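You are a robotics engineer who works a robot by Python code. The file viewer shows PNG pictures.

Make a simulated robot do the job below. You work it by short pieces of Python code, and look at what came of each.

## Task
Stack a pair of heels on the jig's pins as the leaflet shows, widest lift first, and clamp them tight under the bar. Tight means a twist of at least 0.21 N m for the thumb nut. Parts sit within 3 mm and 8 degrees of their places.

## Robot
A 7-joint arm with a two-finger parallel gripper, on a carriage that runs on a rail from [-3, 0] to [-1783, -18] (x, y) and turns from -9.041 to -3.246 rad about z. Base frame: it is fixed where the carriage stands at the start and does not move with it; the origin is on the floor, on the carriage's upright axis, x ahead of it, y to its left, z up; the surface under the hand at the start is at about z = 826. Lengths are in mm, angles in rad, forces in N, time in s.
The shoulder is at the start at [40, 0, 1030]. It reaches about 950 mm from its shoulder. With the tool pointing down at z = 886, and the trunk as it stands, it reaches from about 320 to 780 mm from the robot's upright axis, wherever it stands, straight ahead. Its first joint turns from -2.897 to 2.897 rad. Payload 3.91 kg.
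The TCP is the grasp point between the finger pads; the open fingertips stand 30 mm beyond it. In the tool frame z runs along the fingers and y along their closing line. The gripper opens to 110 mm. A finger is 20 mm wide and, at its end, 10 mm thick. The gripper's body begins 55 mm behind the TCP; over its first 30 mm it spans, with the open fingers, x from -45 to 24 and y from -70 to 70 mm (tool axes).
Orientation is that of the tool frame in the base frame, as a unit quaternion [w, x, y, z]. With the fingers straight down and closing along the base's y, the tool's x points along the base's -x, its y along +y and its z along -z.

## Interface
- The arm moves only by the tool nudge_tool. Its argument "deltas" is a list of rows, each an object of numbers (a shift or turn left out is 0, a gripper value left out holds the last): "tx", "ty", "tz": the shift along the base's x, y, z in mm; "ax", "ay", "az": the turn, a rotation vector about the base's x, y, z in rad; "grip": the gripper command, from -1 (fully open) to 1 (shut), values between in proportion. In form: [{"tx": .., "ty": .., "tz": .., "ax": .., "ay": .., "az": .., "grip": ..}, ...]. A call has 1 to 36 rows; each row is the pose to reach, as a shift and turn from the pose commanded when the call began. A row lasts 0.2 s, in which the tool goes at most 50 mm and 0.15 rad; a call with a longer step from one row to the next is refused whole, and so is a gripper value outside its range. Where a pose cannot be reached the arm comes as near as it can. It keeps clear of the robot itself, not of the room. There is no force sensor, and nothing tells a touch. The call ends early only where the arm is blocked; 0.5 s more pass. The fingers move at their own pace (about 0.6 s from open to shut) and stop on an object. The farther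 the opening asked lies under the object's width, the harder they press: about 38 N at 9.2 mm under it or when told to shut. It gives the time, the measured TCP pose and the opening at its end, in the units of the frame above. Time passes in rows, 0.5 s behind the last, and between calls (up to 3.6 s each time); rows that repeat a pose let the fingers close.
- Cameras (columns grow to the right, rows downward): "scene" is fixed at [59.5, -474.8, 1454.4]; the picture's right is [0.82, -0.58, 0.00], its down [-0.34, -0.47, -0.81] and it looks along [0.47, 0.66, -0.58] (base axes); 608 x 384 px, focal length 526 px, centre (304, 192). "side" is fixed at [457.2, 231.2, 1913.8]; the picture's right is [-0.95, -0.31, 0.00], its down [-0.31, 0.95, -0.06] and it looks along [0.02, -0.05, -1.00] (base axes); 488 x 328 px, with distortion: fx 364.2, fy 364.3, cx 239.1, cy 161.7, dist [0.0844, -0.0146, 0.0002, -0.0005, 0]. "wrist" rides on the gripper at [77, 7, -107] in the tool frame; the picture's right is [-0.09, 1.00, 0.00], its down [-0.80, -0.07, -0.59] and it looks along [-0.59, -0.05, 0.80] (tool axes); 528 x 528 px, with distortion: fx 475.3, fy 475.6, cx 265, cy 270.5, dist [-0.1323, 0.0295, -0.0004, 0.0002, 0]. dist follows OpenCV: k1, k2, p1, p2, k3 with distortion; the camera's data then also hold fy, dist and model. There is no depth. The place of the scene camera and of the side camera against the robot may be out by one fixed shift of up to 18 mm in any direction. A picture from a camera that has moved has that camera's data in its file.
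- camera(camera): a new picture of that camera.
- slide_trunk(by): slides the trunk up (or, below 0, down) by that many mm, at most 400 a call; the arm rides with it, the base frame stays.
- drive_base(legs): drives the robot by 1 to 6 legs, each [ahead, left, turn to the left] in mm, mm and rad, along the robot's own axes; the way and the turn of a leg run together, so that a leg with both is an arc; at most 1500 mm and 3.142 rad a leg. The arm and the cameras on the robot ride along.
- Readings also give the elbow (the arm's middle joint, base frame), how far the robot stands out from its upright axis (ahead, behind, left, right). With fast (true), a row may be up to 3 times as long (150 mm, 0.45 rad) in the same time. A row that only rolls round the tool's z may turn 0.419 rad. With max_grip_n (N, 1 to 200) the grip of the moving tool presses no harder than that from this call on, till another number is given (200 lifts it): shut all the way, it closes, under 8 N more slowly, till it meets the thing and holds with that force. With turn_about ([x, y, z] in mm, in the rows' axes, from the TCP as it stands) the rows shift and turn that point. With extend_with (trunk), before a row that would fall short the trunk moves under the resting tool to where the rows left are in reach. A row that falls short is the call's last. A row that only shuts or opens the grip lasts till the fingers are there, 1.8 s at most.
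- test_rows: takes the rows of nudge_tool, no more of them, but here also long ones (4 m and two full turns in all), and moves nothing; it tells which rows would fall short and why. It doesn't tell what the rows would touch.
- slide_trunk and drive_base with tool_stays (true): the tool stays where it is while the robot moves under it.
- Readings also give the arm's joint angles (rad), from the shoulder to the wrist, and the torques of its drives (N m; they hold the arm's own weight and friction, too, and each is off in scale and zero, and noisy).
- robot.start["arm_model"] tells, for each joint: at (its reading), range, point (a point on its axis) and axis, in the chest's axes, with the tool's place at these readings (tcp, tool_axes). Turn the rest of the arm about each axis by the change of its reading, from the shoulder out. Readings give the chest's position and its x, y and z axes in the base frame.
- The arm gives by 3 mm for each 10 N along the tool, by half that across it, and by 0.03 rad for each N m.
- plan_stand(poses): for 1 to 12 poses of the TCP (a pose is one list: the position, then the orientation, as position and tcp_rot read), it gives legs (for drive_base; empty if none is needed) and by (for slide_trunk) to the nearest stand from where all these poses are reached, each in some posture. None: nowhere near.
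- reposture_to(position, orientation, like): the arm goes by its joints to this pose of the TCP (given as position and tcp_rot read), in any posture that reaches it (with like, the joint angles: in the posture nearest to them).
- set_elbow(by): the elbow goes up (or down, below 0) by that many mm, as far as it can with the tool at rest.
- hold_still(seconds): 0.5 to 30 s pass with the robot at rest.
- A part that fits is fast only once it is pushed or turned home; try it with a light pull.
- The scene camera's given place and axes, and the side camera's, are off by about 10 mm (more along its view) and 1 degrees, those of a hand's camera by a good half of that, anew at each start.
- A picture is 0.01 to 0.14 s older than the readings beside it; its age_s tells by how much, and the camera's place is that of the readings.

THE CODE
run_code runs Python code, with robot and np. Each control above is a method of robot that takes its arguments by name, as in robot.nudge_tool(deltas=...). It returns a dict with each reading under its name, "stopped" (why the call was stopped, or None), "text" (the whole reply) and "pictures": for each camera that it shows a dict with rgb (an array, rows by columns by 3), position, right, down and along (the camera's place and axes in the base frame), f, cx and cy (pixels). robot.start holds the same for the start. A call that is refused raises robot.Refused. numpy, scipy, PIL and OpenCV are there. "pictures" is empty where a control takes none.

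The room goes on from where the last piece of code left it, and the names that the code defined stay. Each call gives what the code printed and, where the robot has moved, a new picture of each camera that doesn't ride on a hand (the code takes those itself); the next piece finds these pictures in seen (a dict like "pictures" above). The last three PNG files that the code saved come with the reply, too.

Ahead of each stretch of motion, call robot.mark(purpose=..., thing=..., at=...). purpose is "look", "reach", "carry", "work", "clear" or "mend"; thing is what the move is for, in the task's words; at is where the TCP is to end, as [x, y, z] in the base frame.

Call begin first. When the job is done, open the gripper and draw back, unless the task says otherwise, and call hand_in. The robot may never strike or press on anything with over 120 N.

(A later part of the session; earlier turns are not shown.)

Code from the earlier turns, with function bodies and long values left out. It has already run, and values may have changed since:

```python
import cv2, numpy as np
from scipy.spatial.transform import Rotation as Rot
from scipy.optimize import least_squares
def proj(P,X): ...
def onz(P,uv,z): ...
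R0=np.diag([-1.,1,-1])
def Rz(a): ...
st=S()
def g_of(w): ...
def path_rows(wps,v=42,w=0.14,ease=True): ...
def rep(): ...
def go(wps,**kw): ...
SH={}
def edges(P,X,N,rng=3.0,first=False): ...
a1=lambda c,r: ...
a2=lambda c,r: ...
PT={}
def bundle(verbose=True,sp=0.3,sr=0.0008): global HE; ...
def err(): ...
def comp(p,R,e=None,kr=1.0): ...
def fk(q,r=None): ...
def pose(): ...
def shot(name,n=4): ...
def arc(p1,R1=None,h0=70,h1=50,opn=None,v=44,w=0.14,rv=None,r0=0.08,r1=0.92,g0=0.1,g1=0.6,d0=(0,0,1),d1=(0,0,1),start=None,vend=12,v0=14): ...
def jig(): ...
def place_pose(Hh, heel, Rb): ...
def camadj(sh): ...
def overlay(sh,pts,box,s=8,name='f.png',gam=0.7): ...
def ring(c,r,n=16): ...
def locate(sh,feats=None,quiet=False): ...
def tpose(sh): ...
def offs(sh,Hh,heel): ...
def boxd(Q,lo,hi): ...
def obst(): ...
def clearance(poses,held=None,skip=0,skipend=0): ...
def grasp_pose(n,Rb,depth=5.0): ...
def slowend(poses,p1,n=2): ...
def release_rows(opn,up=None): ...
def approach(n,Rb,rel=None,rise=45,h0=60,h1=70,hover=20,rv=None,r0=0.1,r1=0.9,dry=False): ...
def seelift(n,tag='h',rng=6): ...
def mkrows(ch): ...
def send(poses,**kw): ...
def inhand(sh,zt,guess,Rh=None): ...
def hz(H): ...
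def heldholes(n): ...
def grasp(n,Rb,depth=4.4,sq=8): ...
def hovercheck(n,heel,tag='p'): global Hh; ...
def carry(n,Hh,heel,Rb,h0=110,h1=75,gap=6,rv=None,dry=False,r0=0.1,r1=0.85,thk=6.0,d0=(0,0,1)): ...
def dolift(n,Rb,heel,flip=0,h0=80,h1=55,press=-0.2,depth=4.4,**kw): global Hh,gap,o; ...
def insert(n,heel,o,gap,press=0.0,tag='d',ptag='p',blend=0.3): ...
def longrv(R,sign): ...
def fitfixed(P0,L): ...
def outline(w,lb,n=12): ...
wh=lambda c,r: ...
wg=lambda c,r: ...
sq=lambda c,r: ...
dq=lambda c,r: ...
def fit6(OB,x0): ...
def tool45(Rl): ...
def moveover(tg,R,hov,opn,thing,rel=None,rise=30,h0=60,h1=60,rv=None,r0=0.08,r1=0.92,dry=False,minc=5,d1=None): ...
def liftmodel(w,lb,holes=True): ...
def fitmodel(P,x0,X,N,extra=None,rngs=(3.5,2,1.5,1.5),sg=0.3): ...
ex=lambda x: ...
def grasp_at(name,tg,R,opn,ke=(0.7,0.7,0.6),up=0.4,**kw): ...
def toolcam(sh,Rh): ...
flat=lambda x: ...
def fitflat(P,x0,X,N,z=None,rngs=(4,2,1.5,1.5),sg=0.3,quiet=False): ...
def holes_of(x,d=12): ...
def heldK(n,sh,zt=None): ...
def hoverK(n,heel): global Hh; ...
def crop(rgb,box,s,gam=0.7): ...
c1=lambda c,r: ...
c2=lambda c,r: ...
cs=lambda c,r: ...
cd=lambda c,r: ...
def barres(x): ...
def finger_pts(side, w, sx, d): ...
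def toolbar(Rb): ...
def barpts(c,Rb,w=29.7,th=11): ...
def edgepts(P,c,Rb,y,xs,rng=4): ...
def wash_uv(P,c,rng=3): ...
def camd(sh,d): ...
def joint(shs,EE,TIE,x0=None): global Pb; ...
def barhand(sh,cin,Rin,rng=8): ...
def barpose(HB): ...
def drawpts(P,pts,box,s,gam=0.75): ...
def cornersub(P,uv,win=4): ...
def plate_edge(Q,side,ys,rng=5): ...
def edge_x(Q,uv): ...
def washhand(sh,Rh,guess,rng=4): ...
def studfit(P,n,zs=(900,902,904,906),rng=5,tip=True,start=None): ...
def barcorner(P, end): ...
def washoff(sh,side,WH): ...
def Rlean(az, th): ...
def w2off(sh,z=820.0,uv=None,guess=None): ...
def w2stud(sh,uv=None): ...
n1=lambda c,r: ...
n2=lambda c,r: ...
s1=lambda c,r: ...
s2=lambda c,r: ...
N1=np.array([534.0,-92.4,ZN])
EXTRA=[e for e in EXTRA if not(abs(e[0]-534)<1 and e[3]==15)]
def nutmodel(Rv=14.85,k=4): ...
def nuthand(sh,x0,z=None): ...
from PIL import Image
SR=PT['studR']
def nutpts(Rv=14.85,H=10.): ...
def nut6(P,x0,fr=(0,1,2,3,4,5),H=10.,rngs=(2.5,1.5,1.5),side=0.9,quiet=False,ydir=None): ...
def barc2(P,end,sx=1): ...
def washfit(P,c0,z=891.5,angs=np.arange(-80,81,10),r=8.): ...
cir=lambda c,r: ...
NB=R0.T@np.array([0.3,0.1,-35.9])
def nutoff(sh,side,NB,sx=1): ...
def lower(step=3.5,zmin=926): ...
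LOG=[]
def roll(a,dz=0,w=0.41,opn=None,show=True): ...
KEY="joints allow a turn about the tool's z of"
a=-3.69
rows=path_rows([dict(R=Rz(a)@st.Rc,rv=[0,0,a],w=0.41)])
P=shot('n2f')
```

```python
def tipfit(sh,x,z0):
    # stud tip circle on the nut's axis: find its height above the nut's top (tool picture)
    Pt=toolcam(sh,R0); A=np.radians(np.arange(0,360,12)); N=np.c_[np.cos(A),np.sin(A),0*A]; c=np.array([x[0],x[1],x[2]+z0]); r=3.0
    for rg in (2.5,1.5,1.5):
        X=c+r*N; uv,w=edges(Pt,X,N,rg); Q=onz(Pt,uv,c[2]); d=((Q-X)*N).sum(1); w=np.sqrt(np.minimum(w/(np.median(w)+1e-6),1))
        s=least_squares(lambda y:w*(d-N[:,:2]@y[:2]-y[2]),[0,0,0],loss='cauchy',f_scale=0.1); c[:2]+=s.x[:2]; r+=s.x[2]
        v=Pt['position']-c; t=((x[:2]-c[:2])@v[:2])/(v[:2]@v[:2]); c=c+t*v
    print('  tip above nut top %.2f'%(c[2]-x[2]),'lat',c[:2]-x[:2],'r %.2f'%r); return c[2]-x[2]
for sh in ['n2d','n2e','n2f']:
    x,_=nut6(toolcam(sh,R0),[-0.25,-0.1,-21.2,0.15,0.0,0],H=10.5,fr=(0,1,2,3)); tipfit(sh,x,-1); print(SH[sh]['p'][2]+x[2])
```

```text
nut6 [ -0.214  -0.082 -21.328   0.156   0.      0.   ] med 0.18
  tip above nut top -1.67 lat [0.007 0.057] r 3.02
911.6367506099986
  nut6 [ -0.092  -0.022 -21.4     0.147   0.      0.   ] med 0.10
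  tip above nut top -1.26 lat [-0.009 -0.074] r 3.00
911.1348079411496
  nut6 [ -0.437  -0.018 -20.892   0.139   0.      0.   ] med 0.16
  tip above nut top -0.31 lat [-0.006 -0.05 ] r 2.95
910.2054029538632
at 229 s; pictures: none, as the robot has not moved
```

```python
def cycle(back,fwd,z,opn=37,grip=24,xy=None):
    p=st.pc.copy(); R=st.Rc.copy(); go_=g_of(opn); gc=g_of(grip)
    rows=[(p.copy(),R,go_)]
    p1=np.r_[p[:2] if xy is None else xy,z]
    a0=0.14; rows.append((p1,Rz(a0)@R,go_))
    n=int(np.ceil((back-a0)/0.415)); rows+=[(p1,Rz(a0+(back-a0)*i/n)@R,go_) for i in range(1,n+1)]
    rows.append((p1,Rz(back)@R,gc))
    if fwd:
        n=int(np.ceil(fwd/0.415)); rows+=[(p1,Rz(back-fwd*i/n)@R,gc) for i in range(1,n+1)]
    assert len(rows)<=36
    t_=robot.test_rows(deltas=mkrows(rows))['text']; assert t_.startswith('every'),t_
    r=send(rows); p,R=pose(); ra=Rot.from_matrix(R@st.Rc.T).as_rotvec()
    LOG.append(dict(t=r['t'],a=-fwd,p=p,pc=st.pc.copy(),ra=ra,tq=r['joint torques'],q=r['joint angles'],open=r['opening']))
    print('t',r['t'],'q7',r['joint angles'][6],'p',p,'err',p-st.pc,'rot err',np.round(ra*1000,1),'open',r['opening'],'tq',r['joint torques'],r[KEY])
def nutlook(sh,ztop,tipz,yaw=0.15,show=True):
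    P=shot(sh); z0=ztop-SH[sh]['p'][2]; Pt=toolcam(sh,R0); best=None
    for y0 in (yaw,yaw+0.17,yaw-0.17):
        x,_=nut6(Pt,[-0.2,0,z0,y0,0,0],H=10.5,fr=(0,1,2,3),rngs=(5,3,1.5,1.5),quiet=True)
        X,N,K=nutpts(H=10.5); k=(K==0)&(np.abs((N@Rz(x[3]).T)[:,0])>0.3); sc=edges(Pt,x[:3]+X[k]@Rz(x[3]).T,N[k]@Rz(x[3]).T,0.8)[1].mean()
        if best is None or sc>best[0]: best=(sc,x)
    x=best[1]; print('  nut in hand',x[:4],'top z by pose %.2f'%(SH[sh]['p'][2]+x[2])); h=tipfit(sh,x,tipz)
    if show: Image.fromarray((255*(P['rgb'][90:330,140:380]/255.)**0.75).astype(np.uint8)).resize((960,960),Image.LANCZOS).save('w.png')
    return x,h
cycle(5.76,5.76,930.2,xy=[461.6,4.8])
x,h=nutlook('n2g2',909.3,0.9)
```

```text
t 236.4 q7 2.484 p [461.594   5.106 928.292] err [-0.006  0.306 -1.908] rot err [-3.   2.5  0.4] open 28.9 tq [0.25, -17.96, 1.46, -8.02, 0.04, -0.16, -0.32] [1.396, -6.283]
  nut in hand [  0.462  -0.026 -18.747   0.176] top z by pose 909.54
  tip above nut top 0.75 lat [-0.001 -0.007] r 2.97
at 236 s; pictures: scene, side, w.png
```

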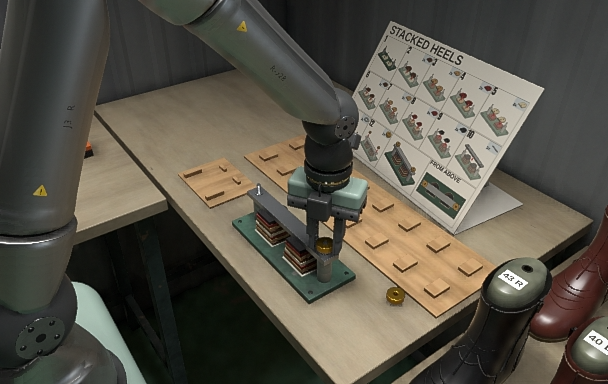

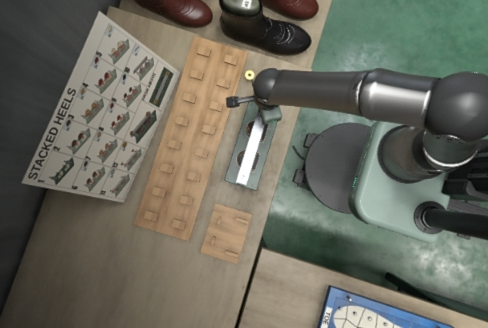

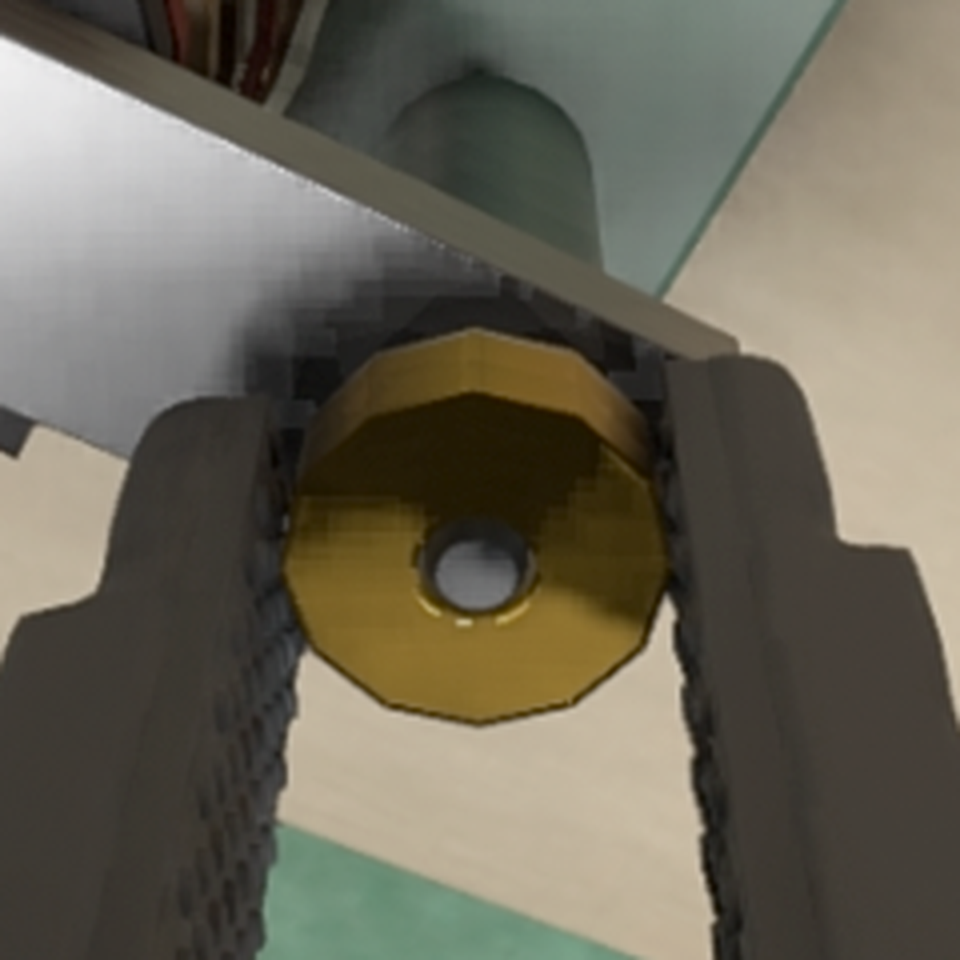

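```python
cycle(5.76,5.76,929.0)
x,h=nutlook('n2h2',908.4,1.9,yaw=0.17)
```

```text
t 244.3 q7 2.487 p [462.005   4.732 927.07 ] err [ 0.405 -0.068 -1.93 ] rot err [-3.2  0.7 -0.2] open 29.0 tq [-0.05, -18.25, 0.97, -8.67, -0.2, -0.16, -0.36] [1.396, -6.283]
  nut in hand [ -0.126  -0.021 -18.452   0.172] top z by pose 908.62
  tip above nut top 2.44 lat [-0.004 -0.035] r 3.00
at 244 s; pictures: scene, side, w.png
```

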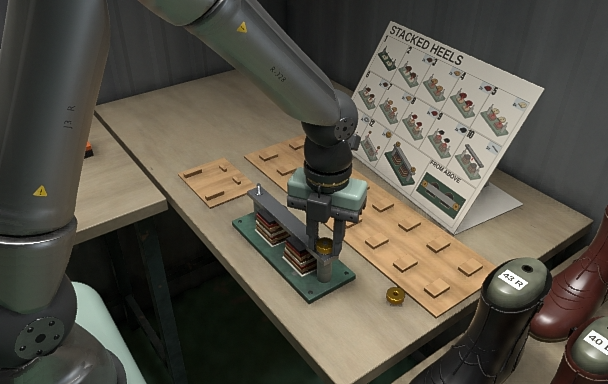

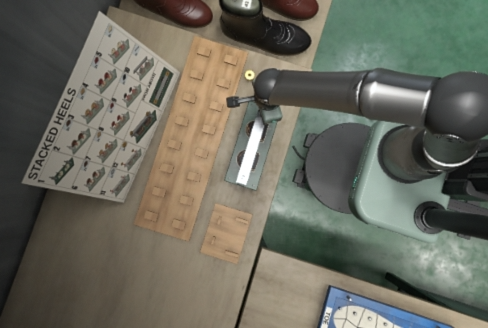

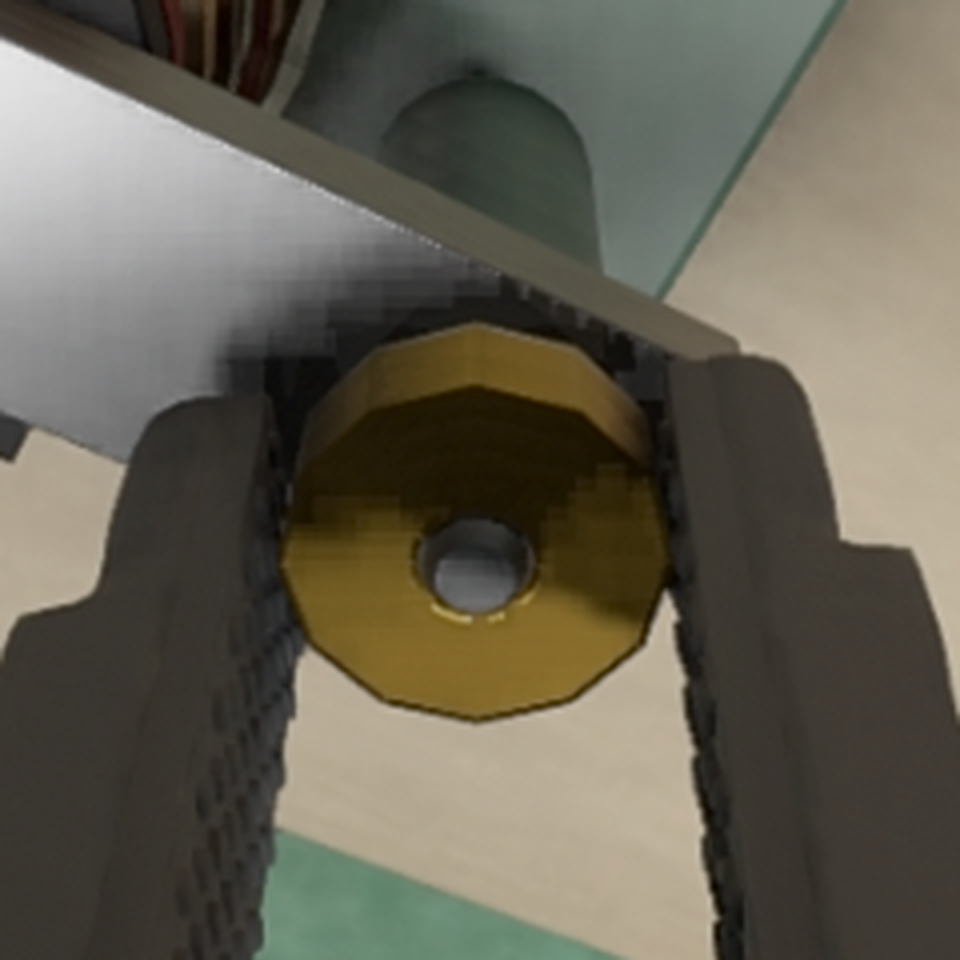

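```python
cycle(5.76,5.76,927.8)
x,h=nutlook('n2i2',907.0,3.5,yaw=0.17)
```

```text
t 251.8 q7 2.463 p [462.276   4.345 927.384] err [ 0.676 -0.455 -0.416] rot err [ 5.  -1.4 -1.9] open 27.4 tq [1.56, -16.66, -1.49, -8.16, -0.62, -0.53, -0.28] [1.396, -6.283]
  nut in hand [  0.371  -0.009 -19.778   0.137] top z by pose 907.61
  tip above nut top 3.34 lat [-0.001 -0.013] r 3.06
at 252 s; pictures: scene, side, w.png
```

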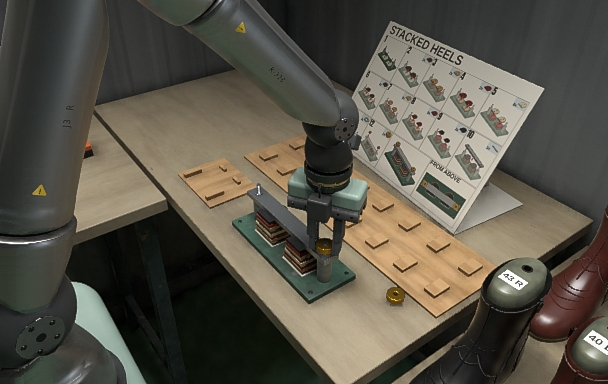

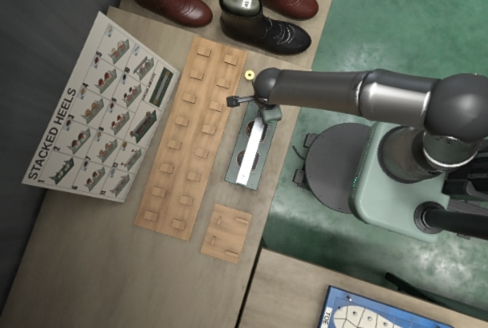

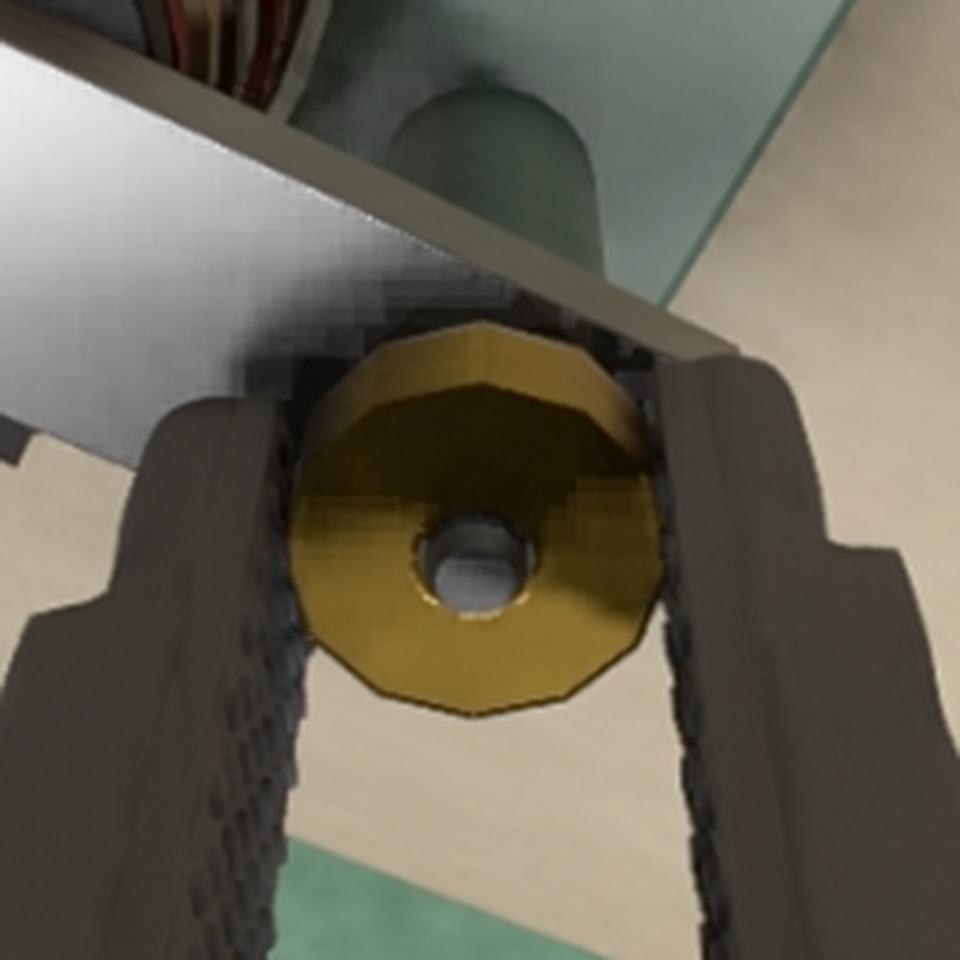

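```python
cycle(5.76,3.3,926.7,grip=23)
T0=-0.28
def creep(total,step=0.82,lim=0.13):
    done=0
    while done<total-1e-6 and st.last['joint torques'][6]-T0<lim:
        roll(-step); done+=step
    return done
d=creep(2.46); print(d)
x,h=nutlook('n2j2',906.2,4.4,yaw=0.15)
```

```text
t 258.5 q7 0.234 p [461.911   4.015 926.35 ] err [ 0.311 -0.785 -0.35 ] rot err [ 0.3 -3.6 -0.1] open 28.8 tq [0.44, -15.74, 2.74, -6.42, -0.16, -0.04, -0.29] [3.84, -4.014]
t 260.1 q7 0.997 p [462.129   4.704 926.791] err [ 0.529 -0.096  0.091] rot err [-0.4 -2.4 -3.6] open 28.2 tq [-0.29, -13.09, 1.88, -6.38, -0.23, -0.06, -0.38]
t 261.2 q7 1.738 p [461.835   4.343 926.012] err [ 0.235 -0.457 -0.688] rot err [-0.4  0.9 -5.5] open 28.3 tq [-0.18, -15.74, 1.5, -6.31, -0.24, -0.28, -0.36]
t 262.2 q7 2.47 p [462.911   4.834 925.824] err [ 1.311  0.034 -0.876] rot err [ 4.5  2.2 -0.2] open 28.3 tq [0.3, -14.78, 0.19, -7.9, -0.28, -0.6, -0.23]
2.46
  nut in hand [  0.105  -0.004 -18.44    0.244] top z by pose 907.38
  tip above nut top 3.35 lat [-0.007 -0.057] r 2.92
at 262 s; pictures: scene, side, w.png
```

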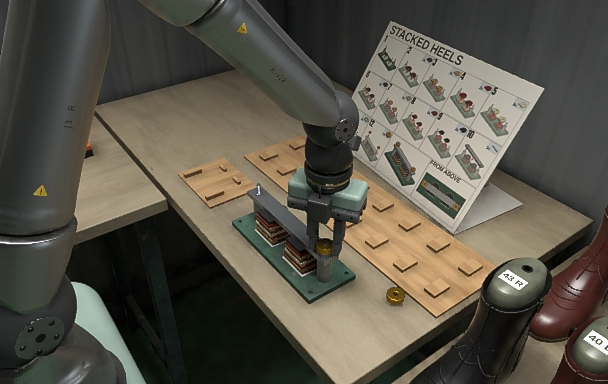

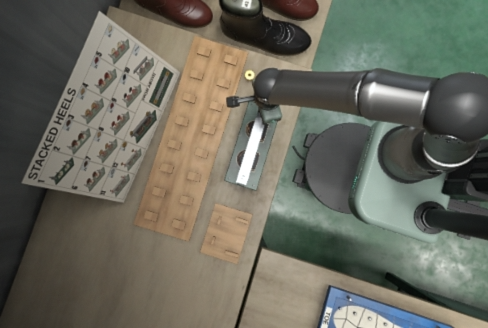

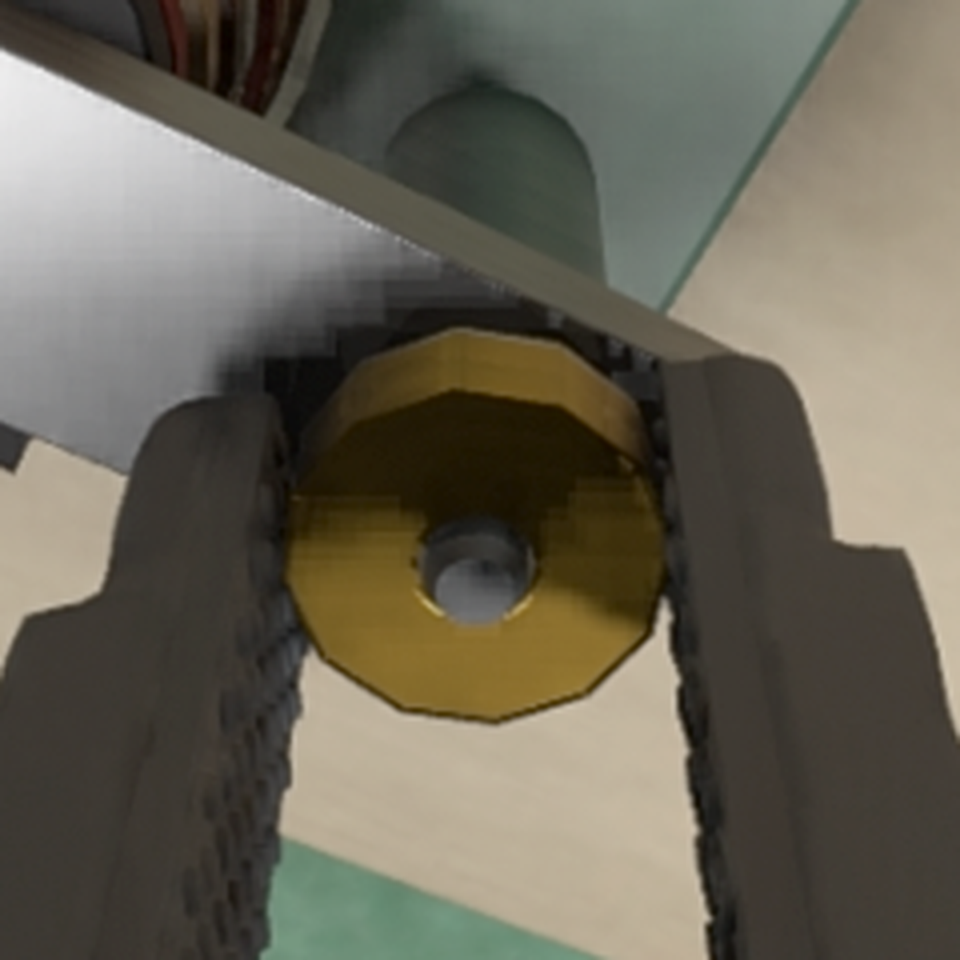

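```python
ims=[];XS={}
for sh,z0,y0 in [('n2d',-21.3,.15),('n2e',-21.3,.15),('n2f',-21.2,.14),('n2g2',-18.8,.176),('n2h2',-18.6,.17),('n2i2',-19.7,.137),('n2j2',-18.5,.244)]:
    Pt=toolcam(sh,R0); x,_=nut6(Pt,[0,0,z0,y0,0,0],H=10.5,fr=(0,1,2,3),rngs=(3,1.5,1.5),quiet=True); XS[sh]=x
    # far rim of the stud's tip
    c=x[:3].copy(); v=Pt['position']-c; a0=np.arctan2(v[1],v[0])+np.pi; A=a0+np.radians(np.arange(-50,51,10)); N=np.c_[np.cos(A),np.sin(A),0*A]
    h={'n2d':-1.7,'n2e':-1.3,'n2f':-.4,'n2g2':.8,'n2h2':2.2,'n2i2':3.3,'n2j2':3.8}[sh]
    for rg in (1.5,1.2):
        X=c+[0,0,h]+3*N; uv,w=edges(Pt,X,N,rg); Q=onz(Pt,uv,c[2]+h); d=np.median(((Q-X)*N).sum(1)/np.cos(A-a0)); h+=d*v[2]/(np.linalg.norm(v[:2])+3)
    print(sh,x[:4],'far rim h %.2f'%h)
    u=proj(Pt,x[None,:3])[0]; M=np.array([[8,0,260-8*u[0]],[0,8,300-8*u[1]]],float)
    im=cv2.warpAffine(SH[sh]['rgb'],M,(520,520),flags=cv2.INTER_CUBIC); ims.append((255*(im/255.)**0.6).astype(np.uint8))
Image.fromarray(np.vstack([np.hstack(ims[1:4]),np.hstack(ims[4:7])])).save('f.png')
for l in LOG: print(l['t'],l['a'],l['tq'][6],np.round(l['ra']*1000,1),l['open'])
```

```text
n2d [ -0.215  -0.083 -21.327   0.156] far rim h -1.60
n2e [ -0.092  -0.022 -21.4     0.147] far rim h -1.28
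n2f [ -0.434  -0.016 -20.895   0.139] far rim h -0.39
n2g2 [  0.461  -0.026 -18.746   0.176] far rim h 0.71
n2h2 [ -0.186  -0.011 -18.365   0.171] far rim h 2.51
n2i2 [  0.393  -0.009 -19.807   0.136] far rim h 3.37
n2j2 [  0.484  -0.028 -19.057   0.266] far rim h 3.24
226.6 -2.05 -0.24 [ 1.3 -2.4  1.2] 27.0
228.9 -3.69 -0.23 [-1.1 -2.   5.8] 27.0
236.4 -5.76 -0.32 [-3.   2.5  0.4] 28.9
244.3 -5.76 -0.36 [-3.2  0.7 -0.2] 29.0
251.8 -5.76 -0.28 [ 5.  -1.4 -1.9] 27.4
258.5 -3.3 -0.29 [ 0.3 -3.6 -0.1] 28.8
260.1 -0.82 -0.38 [-0.4 -2.4 -3.6] 28.2
261.2 -0.82 -0.36 [-0.4  0.9 -5.5] 28.3
262.2 -0.82 -0.23 [ 4.5  2.2 -0.2] 28.3
at 262 s; pictures: f.png
```

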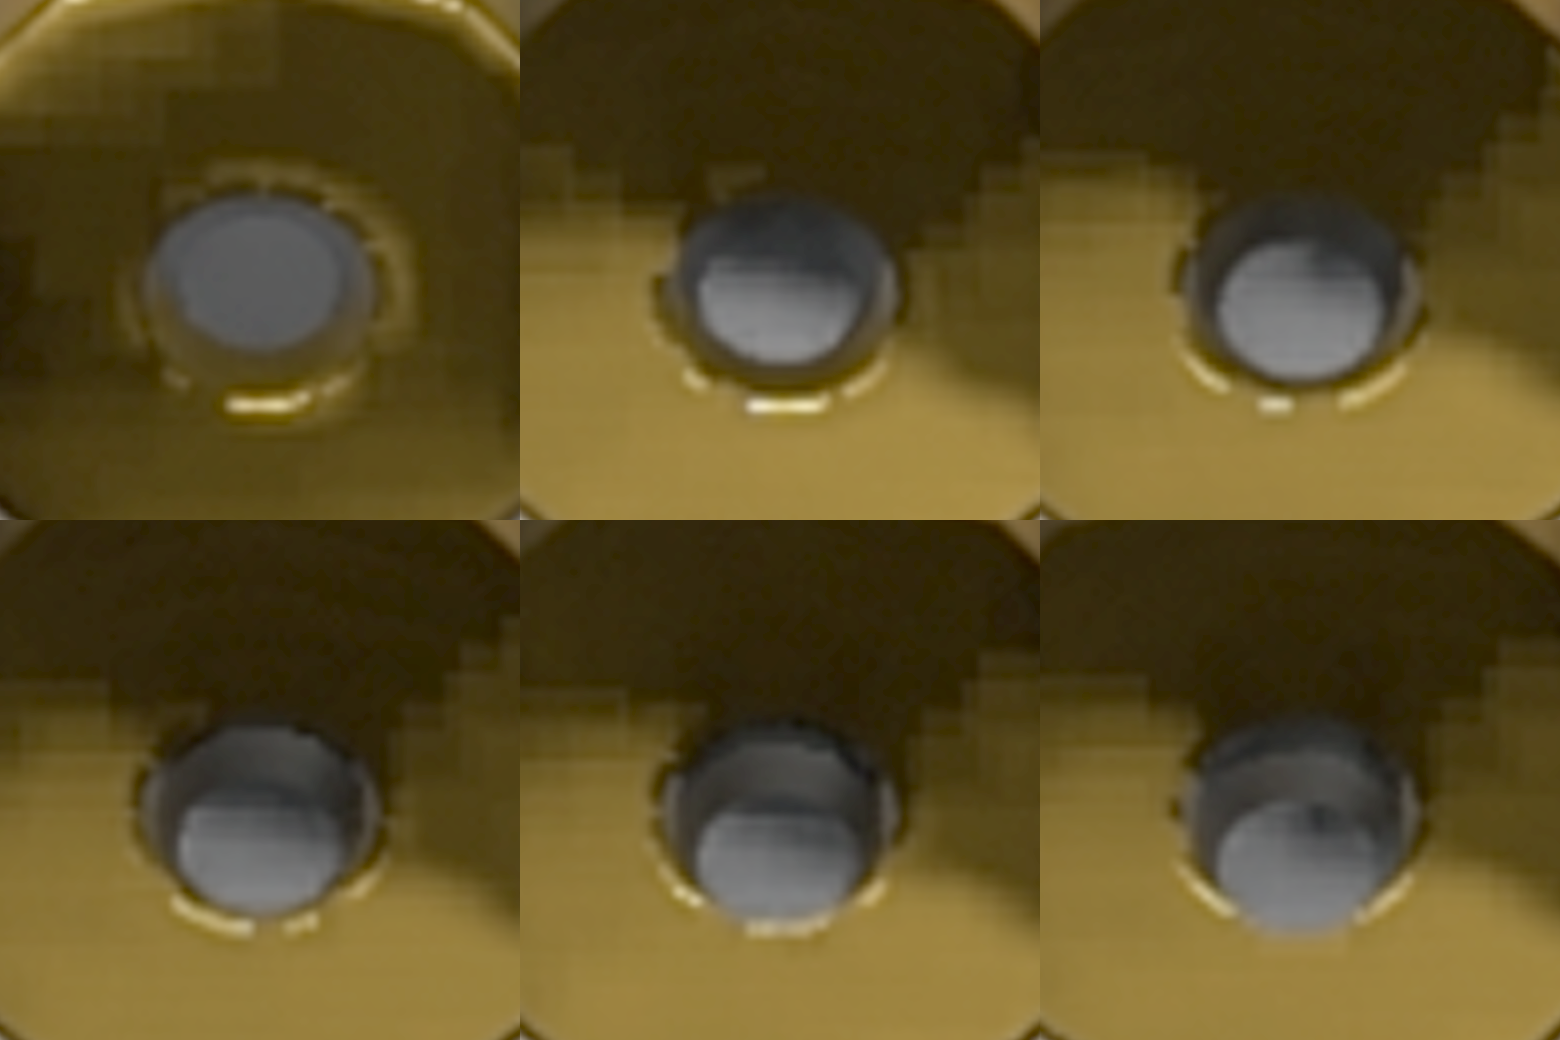

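```python
roll(-0.79)
x,h=nutlook('n2k2',906.5,4.2,yaw=0.25)
```

```text
t 263.6 q7 3.009 p [462.779   3.708 925.514] err [ 1.179 -1.092 -1.186] rot err [ 2.3  0.2 -3.3] open 28.3 tq [0.08, -14.84, -0.97, -6.56, -0.21, -0.22, -0.26]
  nut in hand [  0.983  -0.047 -19.498   0.512] top z by pose 906.02
  tip above nut top 3.19 lat [-0.002 -0.017] r 3.00
at 264 s; pictures: scene, side, w.png
```

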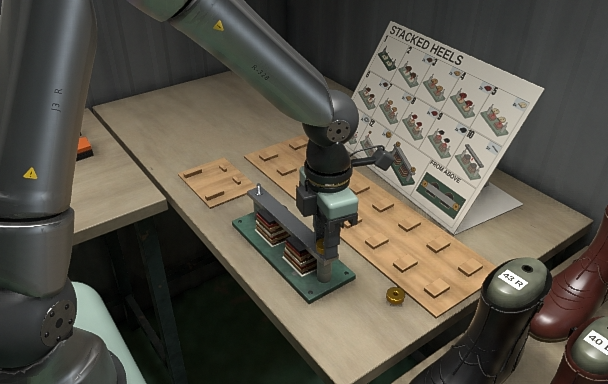

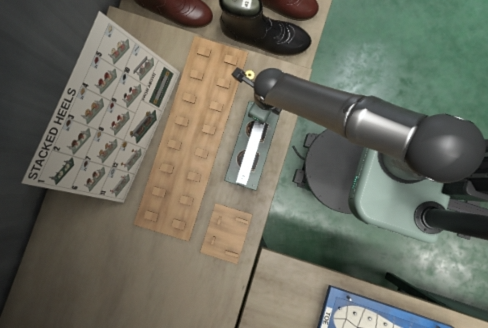

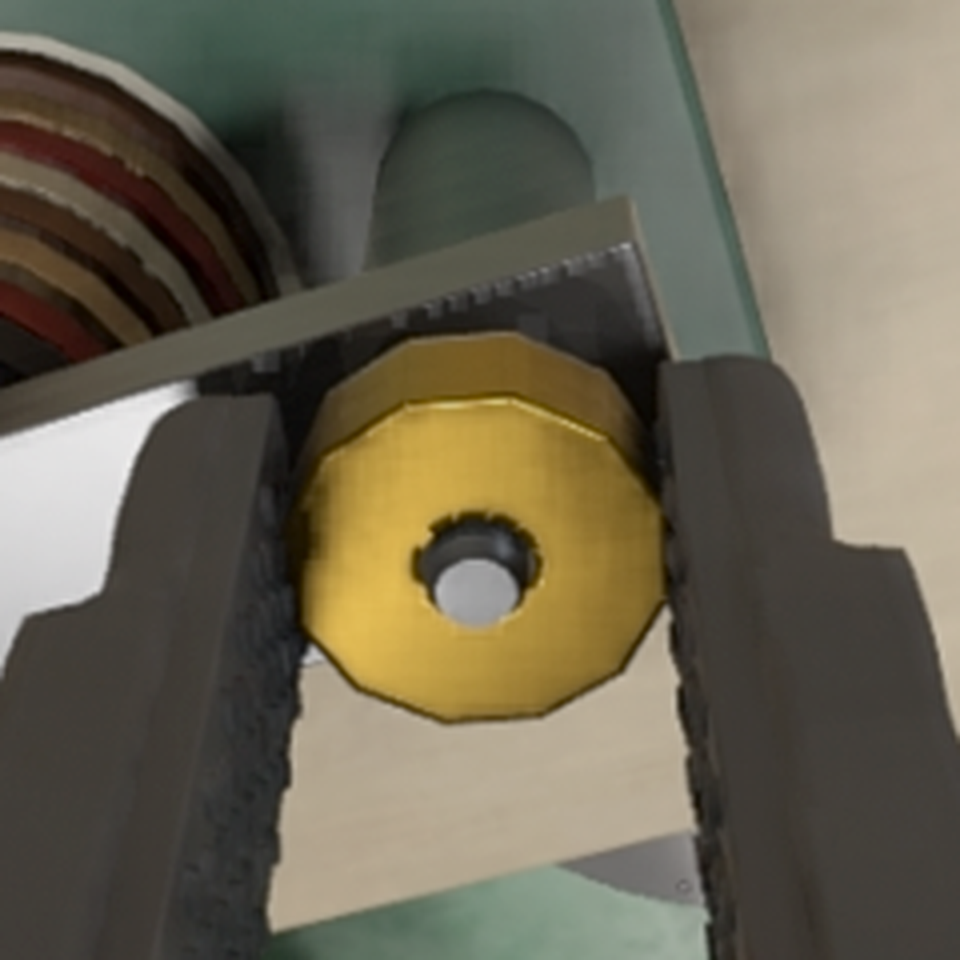

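```python
cycle(5.76,0.10,925.8,grip=17,xy=[461.8,4.6])
x,h=nutlook('n2l2',906.3,3.8,yaw=0.08)
```

```text
t 268.4 q7 -2.094 p [462.033   4.187 924.733] err [ 0.233 -0.413 -1.067] rot err [-2.9  2.2  8.8] open 28.9 tq [-0.39, -15.15, 2.72, -6.67, 0.11, -0.08, -0.08] [6.283, -1.745]
  nut in hand [  2.741  -0.267 -21.777   0.073] top z by pose 902.96
  tip above nut top 3.93 lat [0.003 0.023] r 3.07
at 268 s; pictures: scene, side, w.png
```

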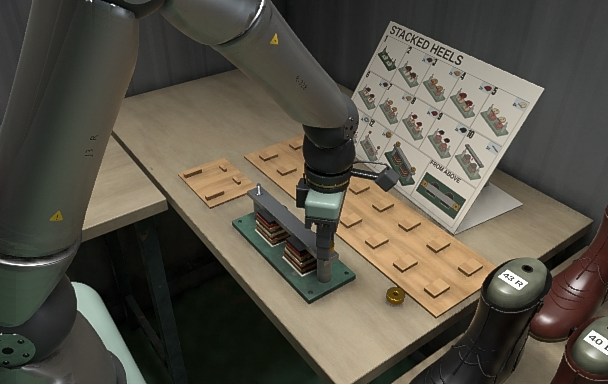

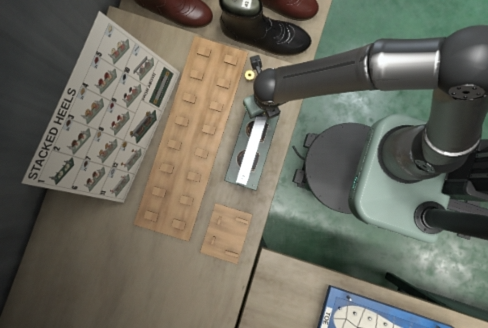

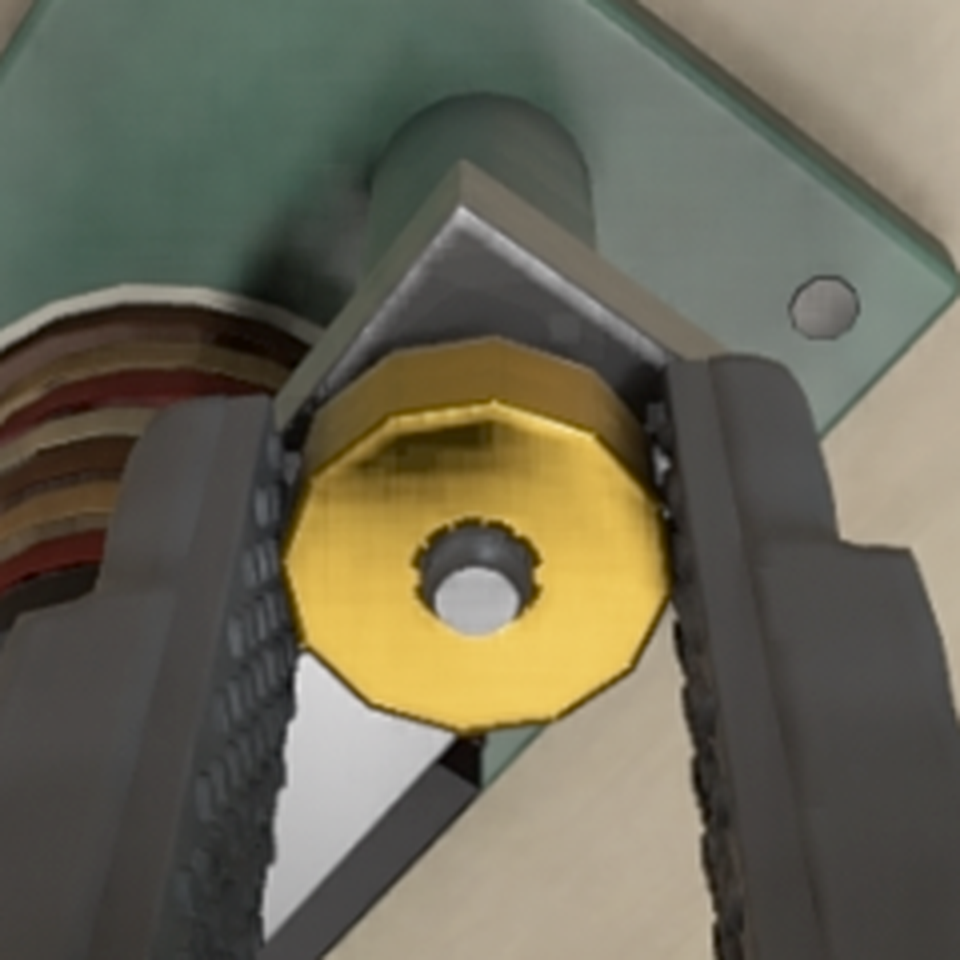

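```python
roll(-0.545,w=0.19)
x,h=nutlook('n2m2',906.3,3.8,yaw=0.09)
```

```text
t 269.4 q7 -1.621 p [462.317   5.277 924.395] err [ 0.517  0.677 -1.405] rot err [-0.9  2.8 25. ] open 27.1 tq [0.27, -14.7, 1.6, -7.17, 0.32, -0.43, 0.37]
  nut in hand [  0.41   -0.079 -18.087   0.452] top z by pose 906.31
  tip above nut top 3.25 lat [0.006 0.049] r 3.00
at 269 s; pictures: scene, side, w.png
```

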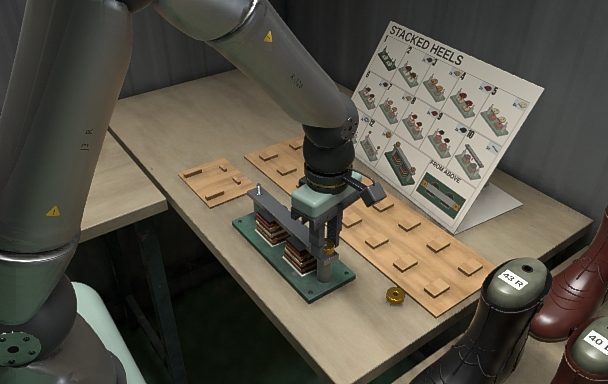

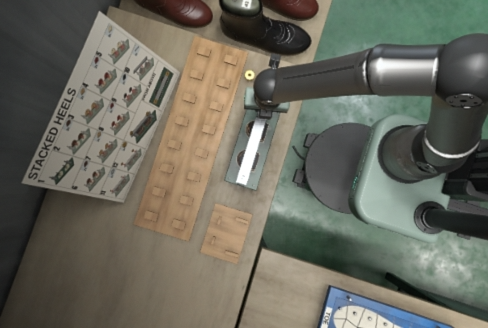

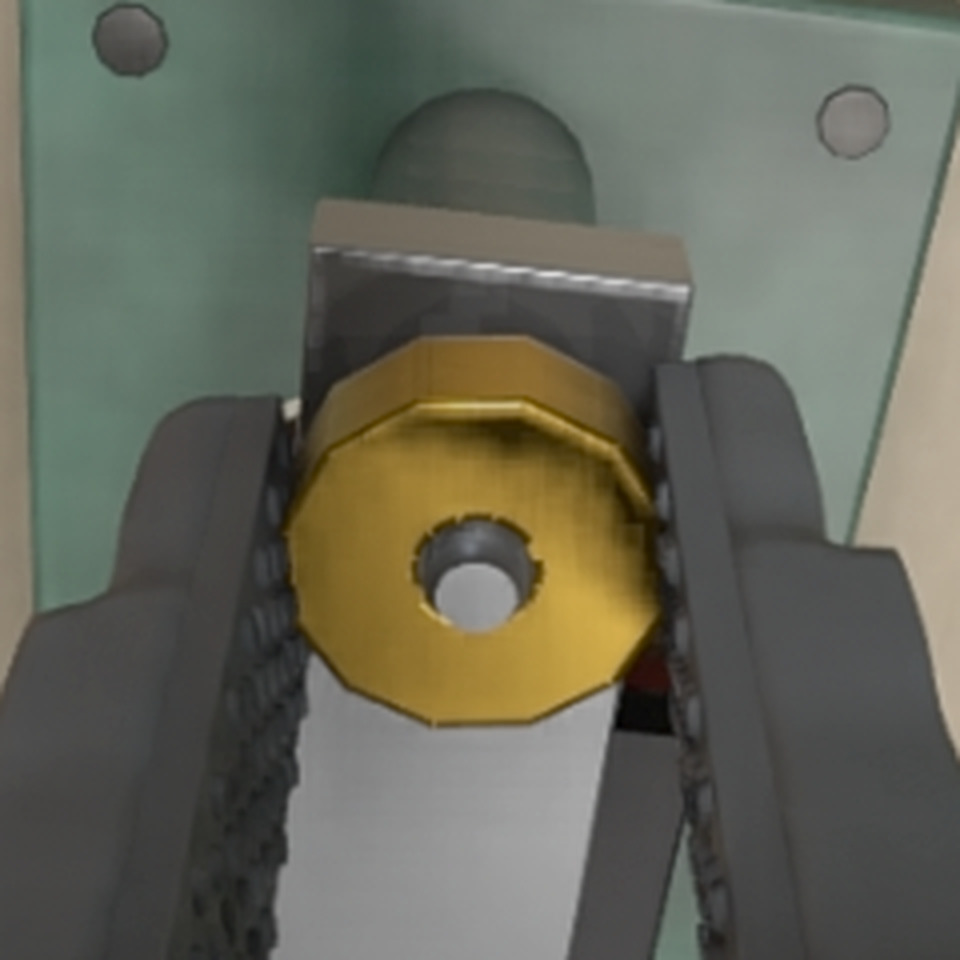

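```python
EXTRA+= [(SR[0]+11*np.cos(a),SR[1]+11*np.sin(a),902,4) for a in np.radians(np.arange(0,360,30))]
RN1=Rz(np.radians(185.5))@R0
print(N1)
tgN=np.array([N1[0],N1[1],853.5])
moveover(tgN,RN1,22,42,'thumb nut',rel=(42,),rise=30,h0=25,h1=70,r0=0.02,r1=0.9,dry=True)
```

```text
[534.  -92.4 832.8]
clear [-3.4, 6.1, 23.4, 27.9, 30.4, 34.7, 38.8, 43.4, 48.8, 52.6, 54.8, 46.0, 41.7, 39.6, 35.4]
every row is in reach
at 269 s; pictures: scene, side
```

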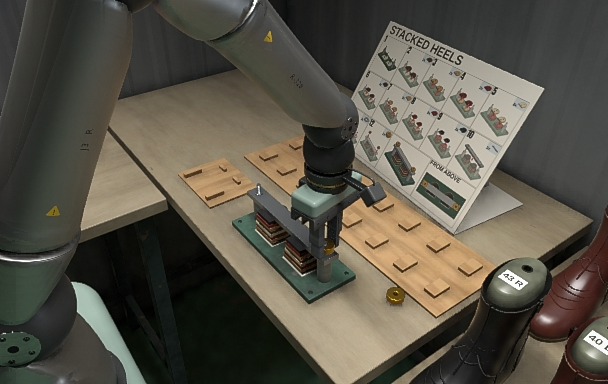

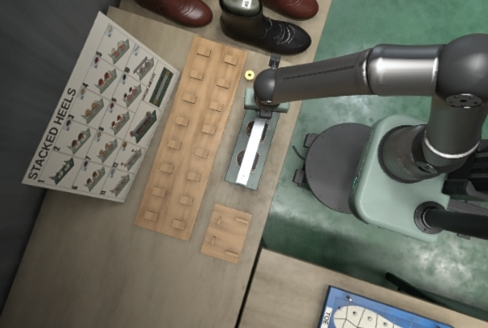

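```python
moveover(tgN,RN1,22,42,'thumb nut',rel=(42,),rise=30,h0=25,h1=70,r0=0.02,r1=0.9,minc=-5)
P=shot('n1h'); print(pose()[0]-st.pc)
x,pts=nut6(P,[N1[0],N1[1],832.8,np.radians(5.5),0,0],H=10.5,fr=(0,1,3),rngs=(6,3,1.5,1.5))
x2,_=nut6(P,x,H=10.5,fr=(0,1,2,3),rngs=(1.5,1.5))
overlay('n1h',pts,(140,90,380,330),4);
```

```text
clear [-3.4, 6.1, 23.4, 27.9, 30.4, 34.7, 38.8, 43.4, 48.8, 52.6, 54.8, 46.0, 41.7, 39.6, 35.4]
every row is in reach
t 273.0 pos [535.0, -92.3, 875.1] err [ 1.   0.1 -0.4] rot err [1.9 2.1 2. ] open 42.4 tq [-0.49, -18.37, 5.83, -5.73, -0.2, -0.17, -0.27] q [0.717, 0.702, 0.709, 1.848, -0.609, 0.824, -2.936]
[ 0.897  0.483 -0.895]
  nut6 [532.644 -92.335 832.8     0.095   0.      0.   ] med 0.19
  nut6 [532.936 -92.308 833.339   0.098   0.      0.   ] med 0.14
at 273 s; pictures: scene, side, f.png
```

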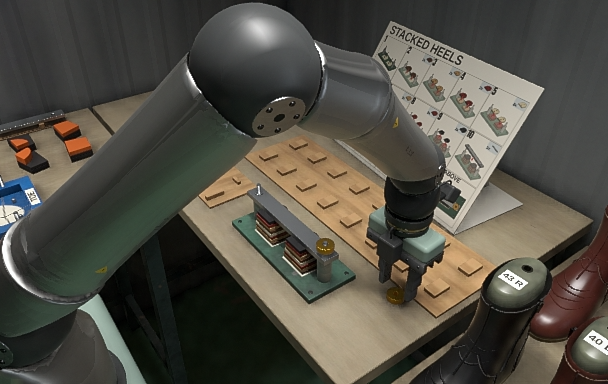

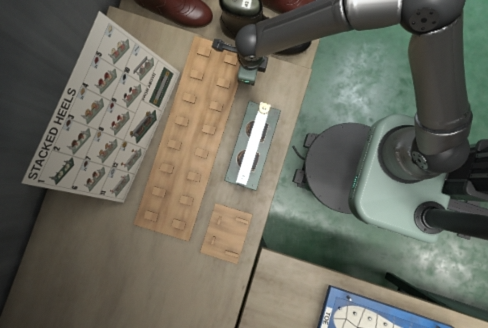

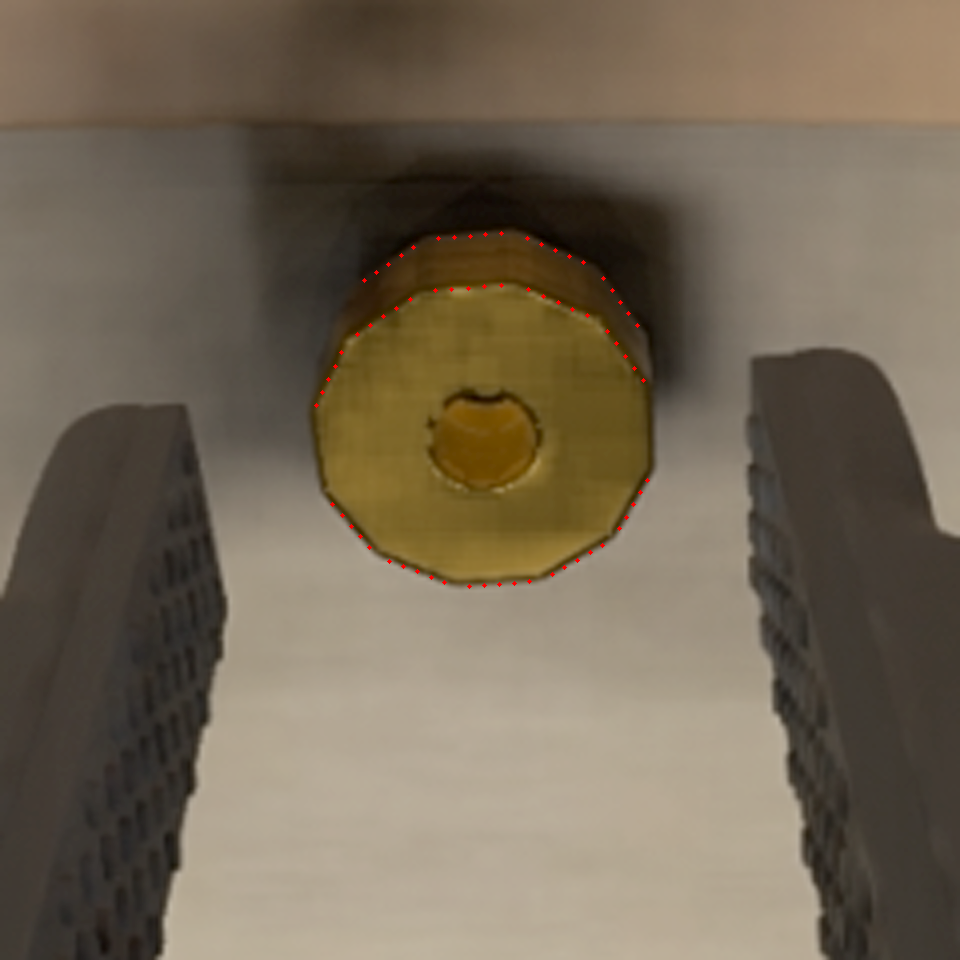

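```python
pg=np.array([532.3,-92.5,854.0])
robot.mark(purpose='reach',thing='thumb nut',at=[float(v) for v in pg])
go([dict(p=pg+[0,0,6],v=10),dict(p=pg),dict(open=21)])
P=shot('n1g'); print(pose()[0]-st.pc)
x,pts=nut6(toolcam('n1g',R0),[0,0,-20,0,0,0],H=10.5,fr=(0,1,2,3),rngs=(5,3,1.5,1.5))
Image.fromarray((255*(P['rgb'][90:330,140:380]/255.)**0.75).astype(np.uint8)).resize((960,960),Image.LANCZOS).save('w.png')
```

```text
t 274.6 pos [532.5, -94.0, 853.0] err [ 0.2 -1.5 -1. ] rot err [1.8 4.1 2. ] open 29.2 tq [-0.82, -18.71, 6.44, -5.91, -0.21, -0.11, -0.26] q [0.74, 0.757, 0.735, 1.862, -0.695, 0.803, -2.871]
[ 0.275 -0.669 -1.606]
  nut6 [ -0.776  -0.025 -18.192  -0.01    0.      0.   ] med 0.16
at 275 s; pictures: scene, side, w.png
```

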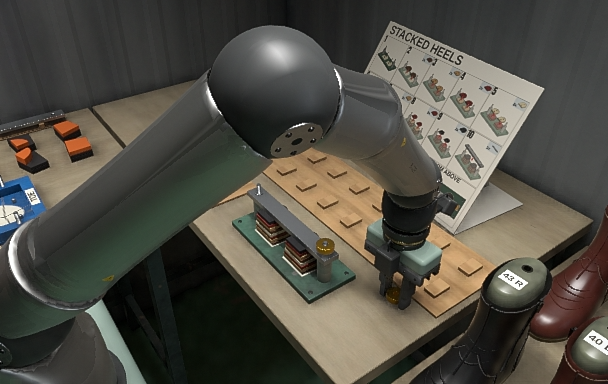

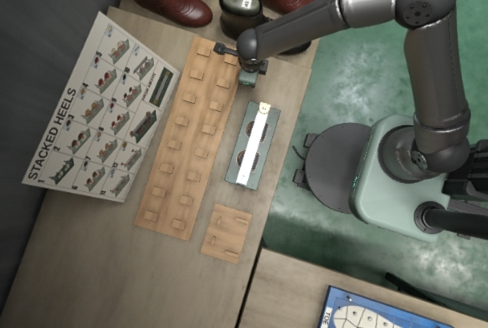

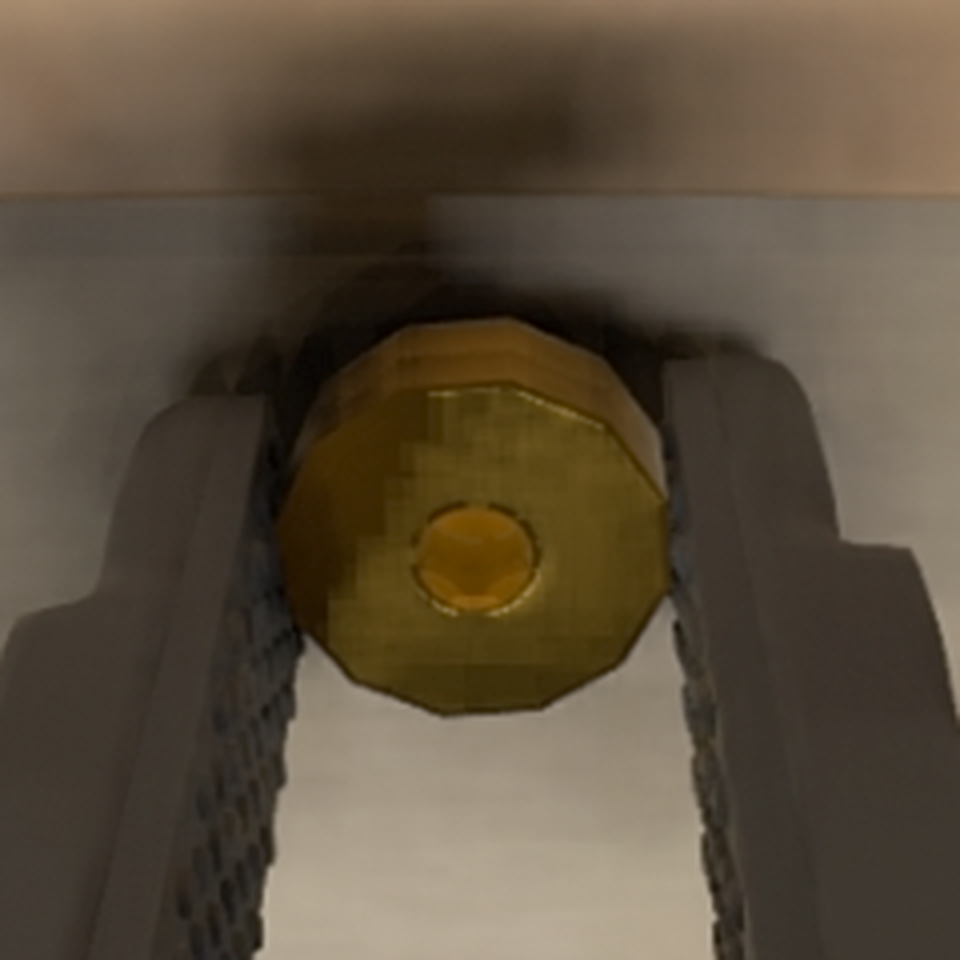

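```python
SL=PT['studL']; Rs=Rz(np.radians(205))@R0
tg=SL+[0,0,14.4]-Rs@np.array([0.4,0,18.8]); print(tg)
rows=slowend(arc(tg+[0,0,41],Rs,h0=130,h1=40,r0=0.3,r1=0.9,w=0.147),tg+[0,0,34],1)
cl=clearance(rows,held=([-16,-15,18],[16,15,34])); print(len(rows),cl)
t_=robot.test_rows(deltas=mkrows(rows))['text']; print(t_)
assert min(cl)>12 and t_.startswith('every')
robot.mark(purpose='carry',thing='thumb nut',at=[float(v) for v in tg])
send(rows); rep(); print(st.last[KEY])
P=shot('n1a'); print(pose()[0]-st.pc)
Image.fromarray(P['rgb']).resize((1056,1056),Image.LANCZOS).save('w.png')
```

```text
[459.337 204.587 943.477]
11 [24.6, 38.7, 34.7, 25.8, 30.8, 45.8, 66.5, 60.8, 50.5, 39.3, 32.3]
every row is in reach
t 277.2 pos [459.9, 203.7, 975.7] err [ 0.563 -0.887 -1.777] rot err [-3.9 -0.9  3.2] open 29.2 tq [0.57, -15.14, 6.33, -6.78, -0.17, -0.18, -0.29] q [0.337, 0.536, 1.014, 1.906, -0.539, 1.005, -2.663]
[6.283, -0.873]
[ 1.018 -0.945 -2.142]
at 277 s; pictures: scene, side, w.png
```

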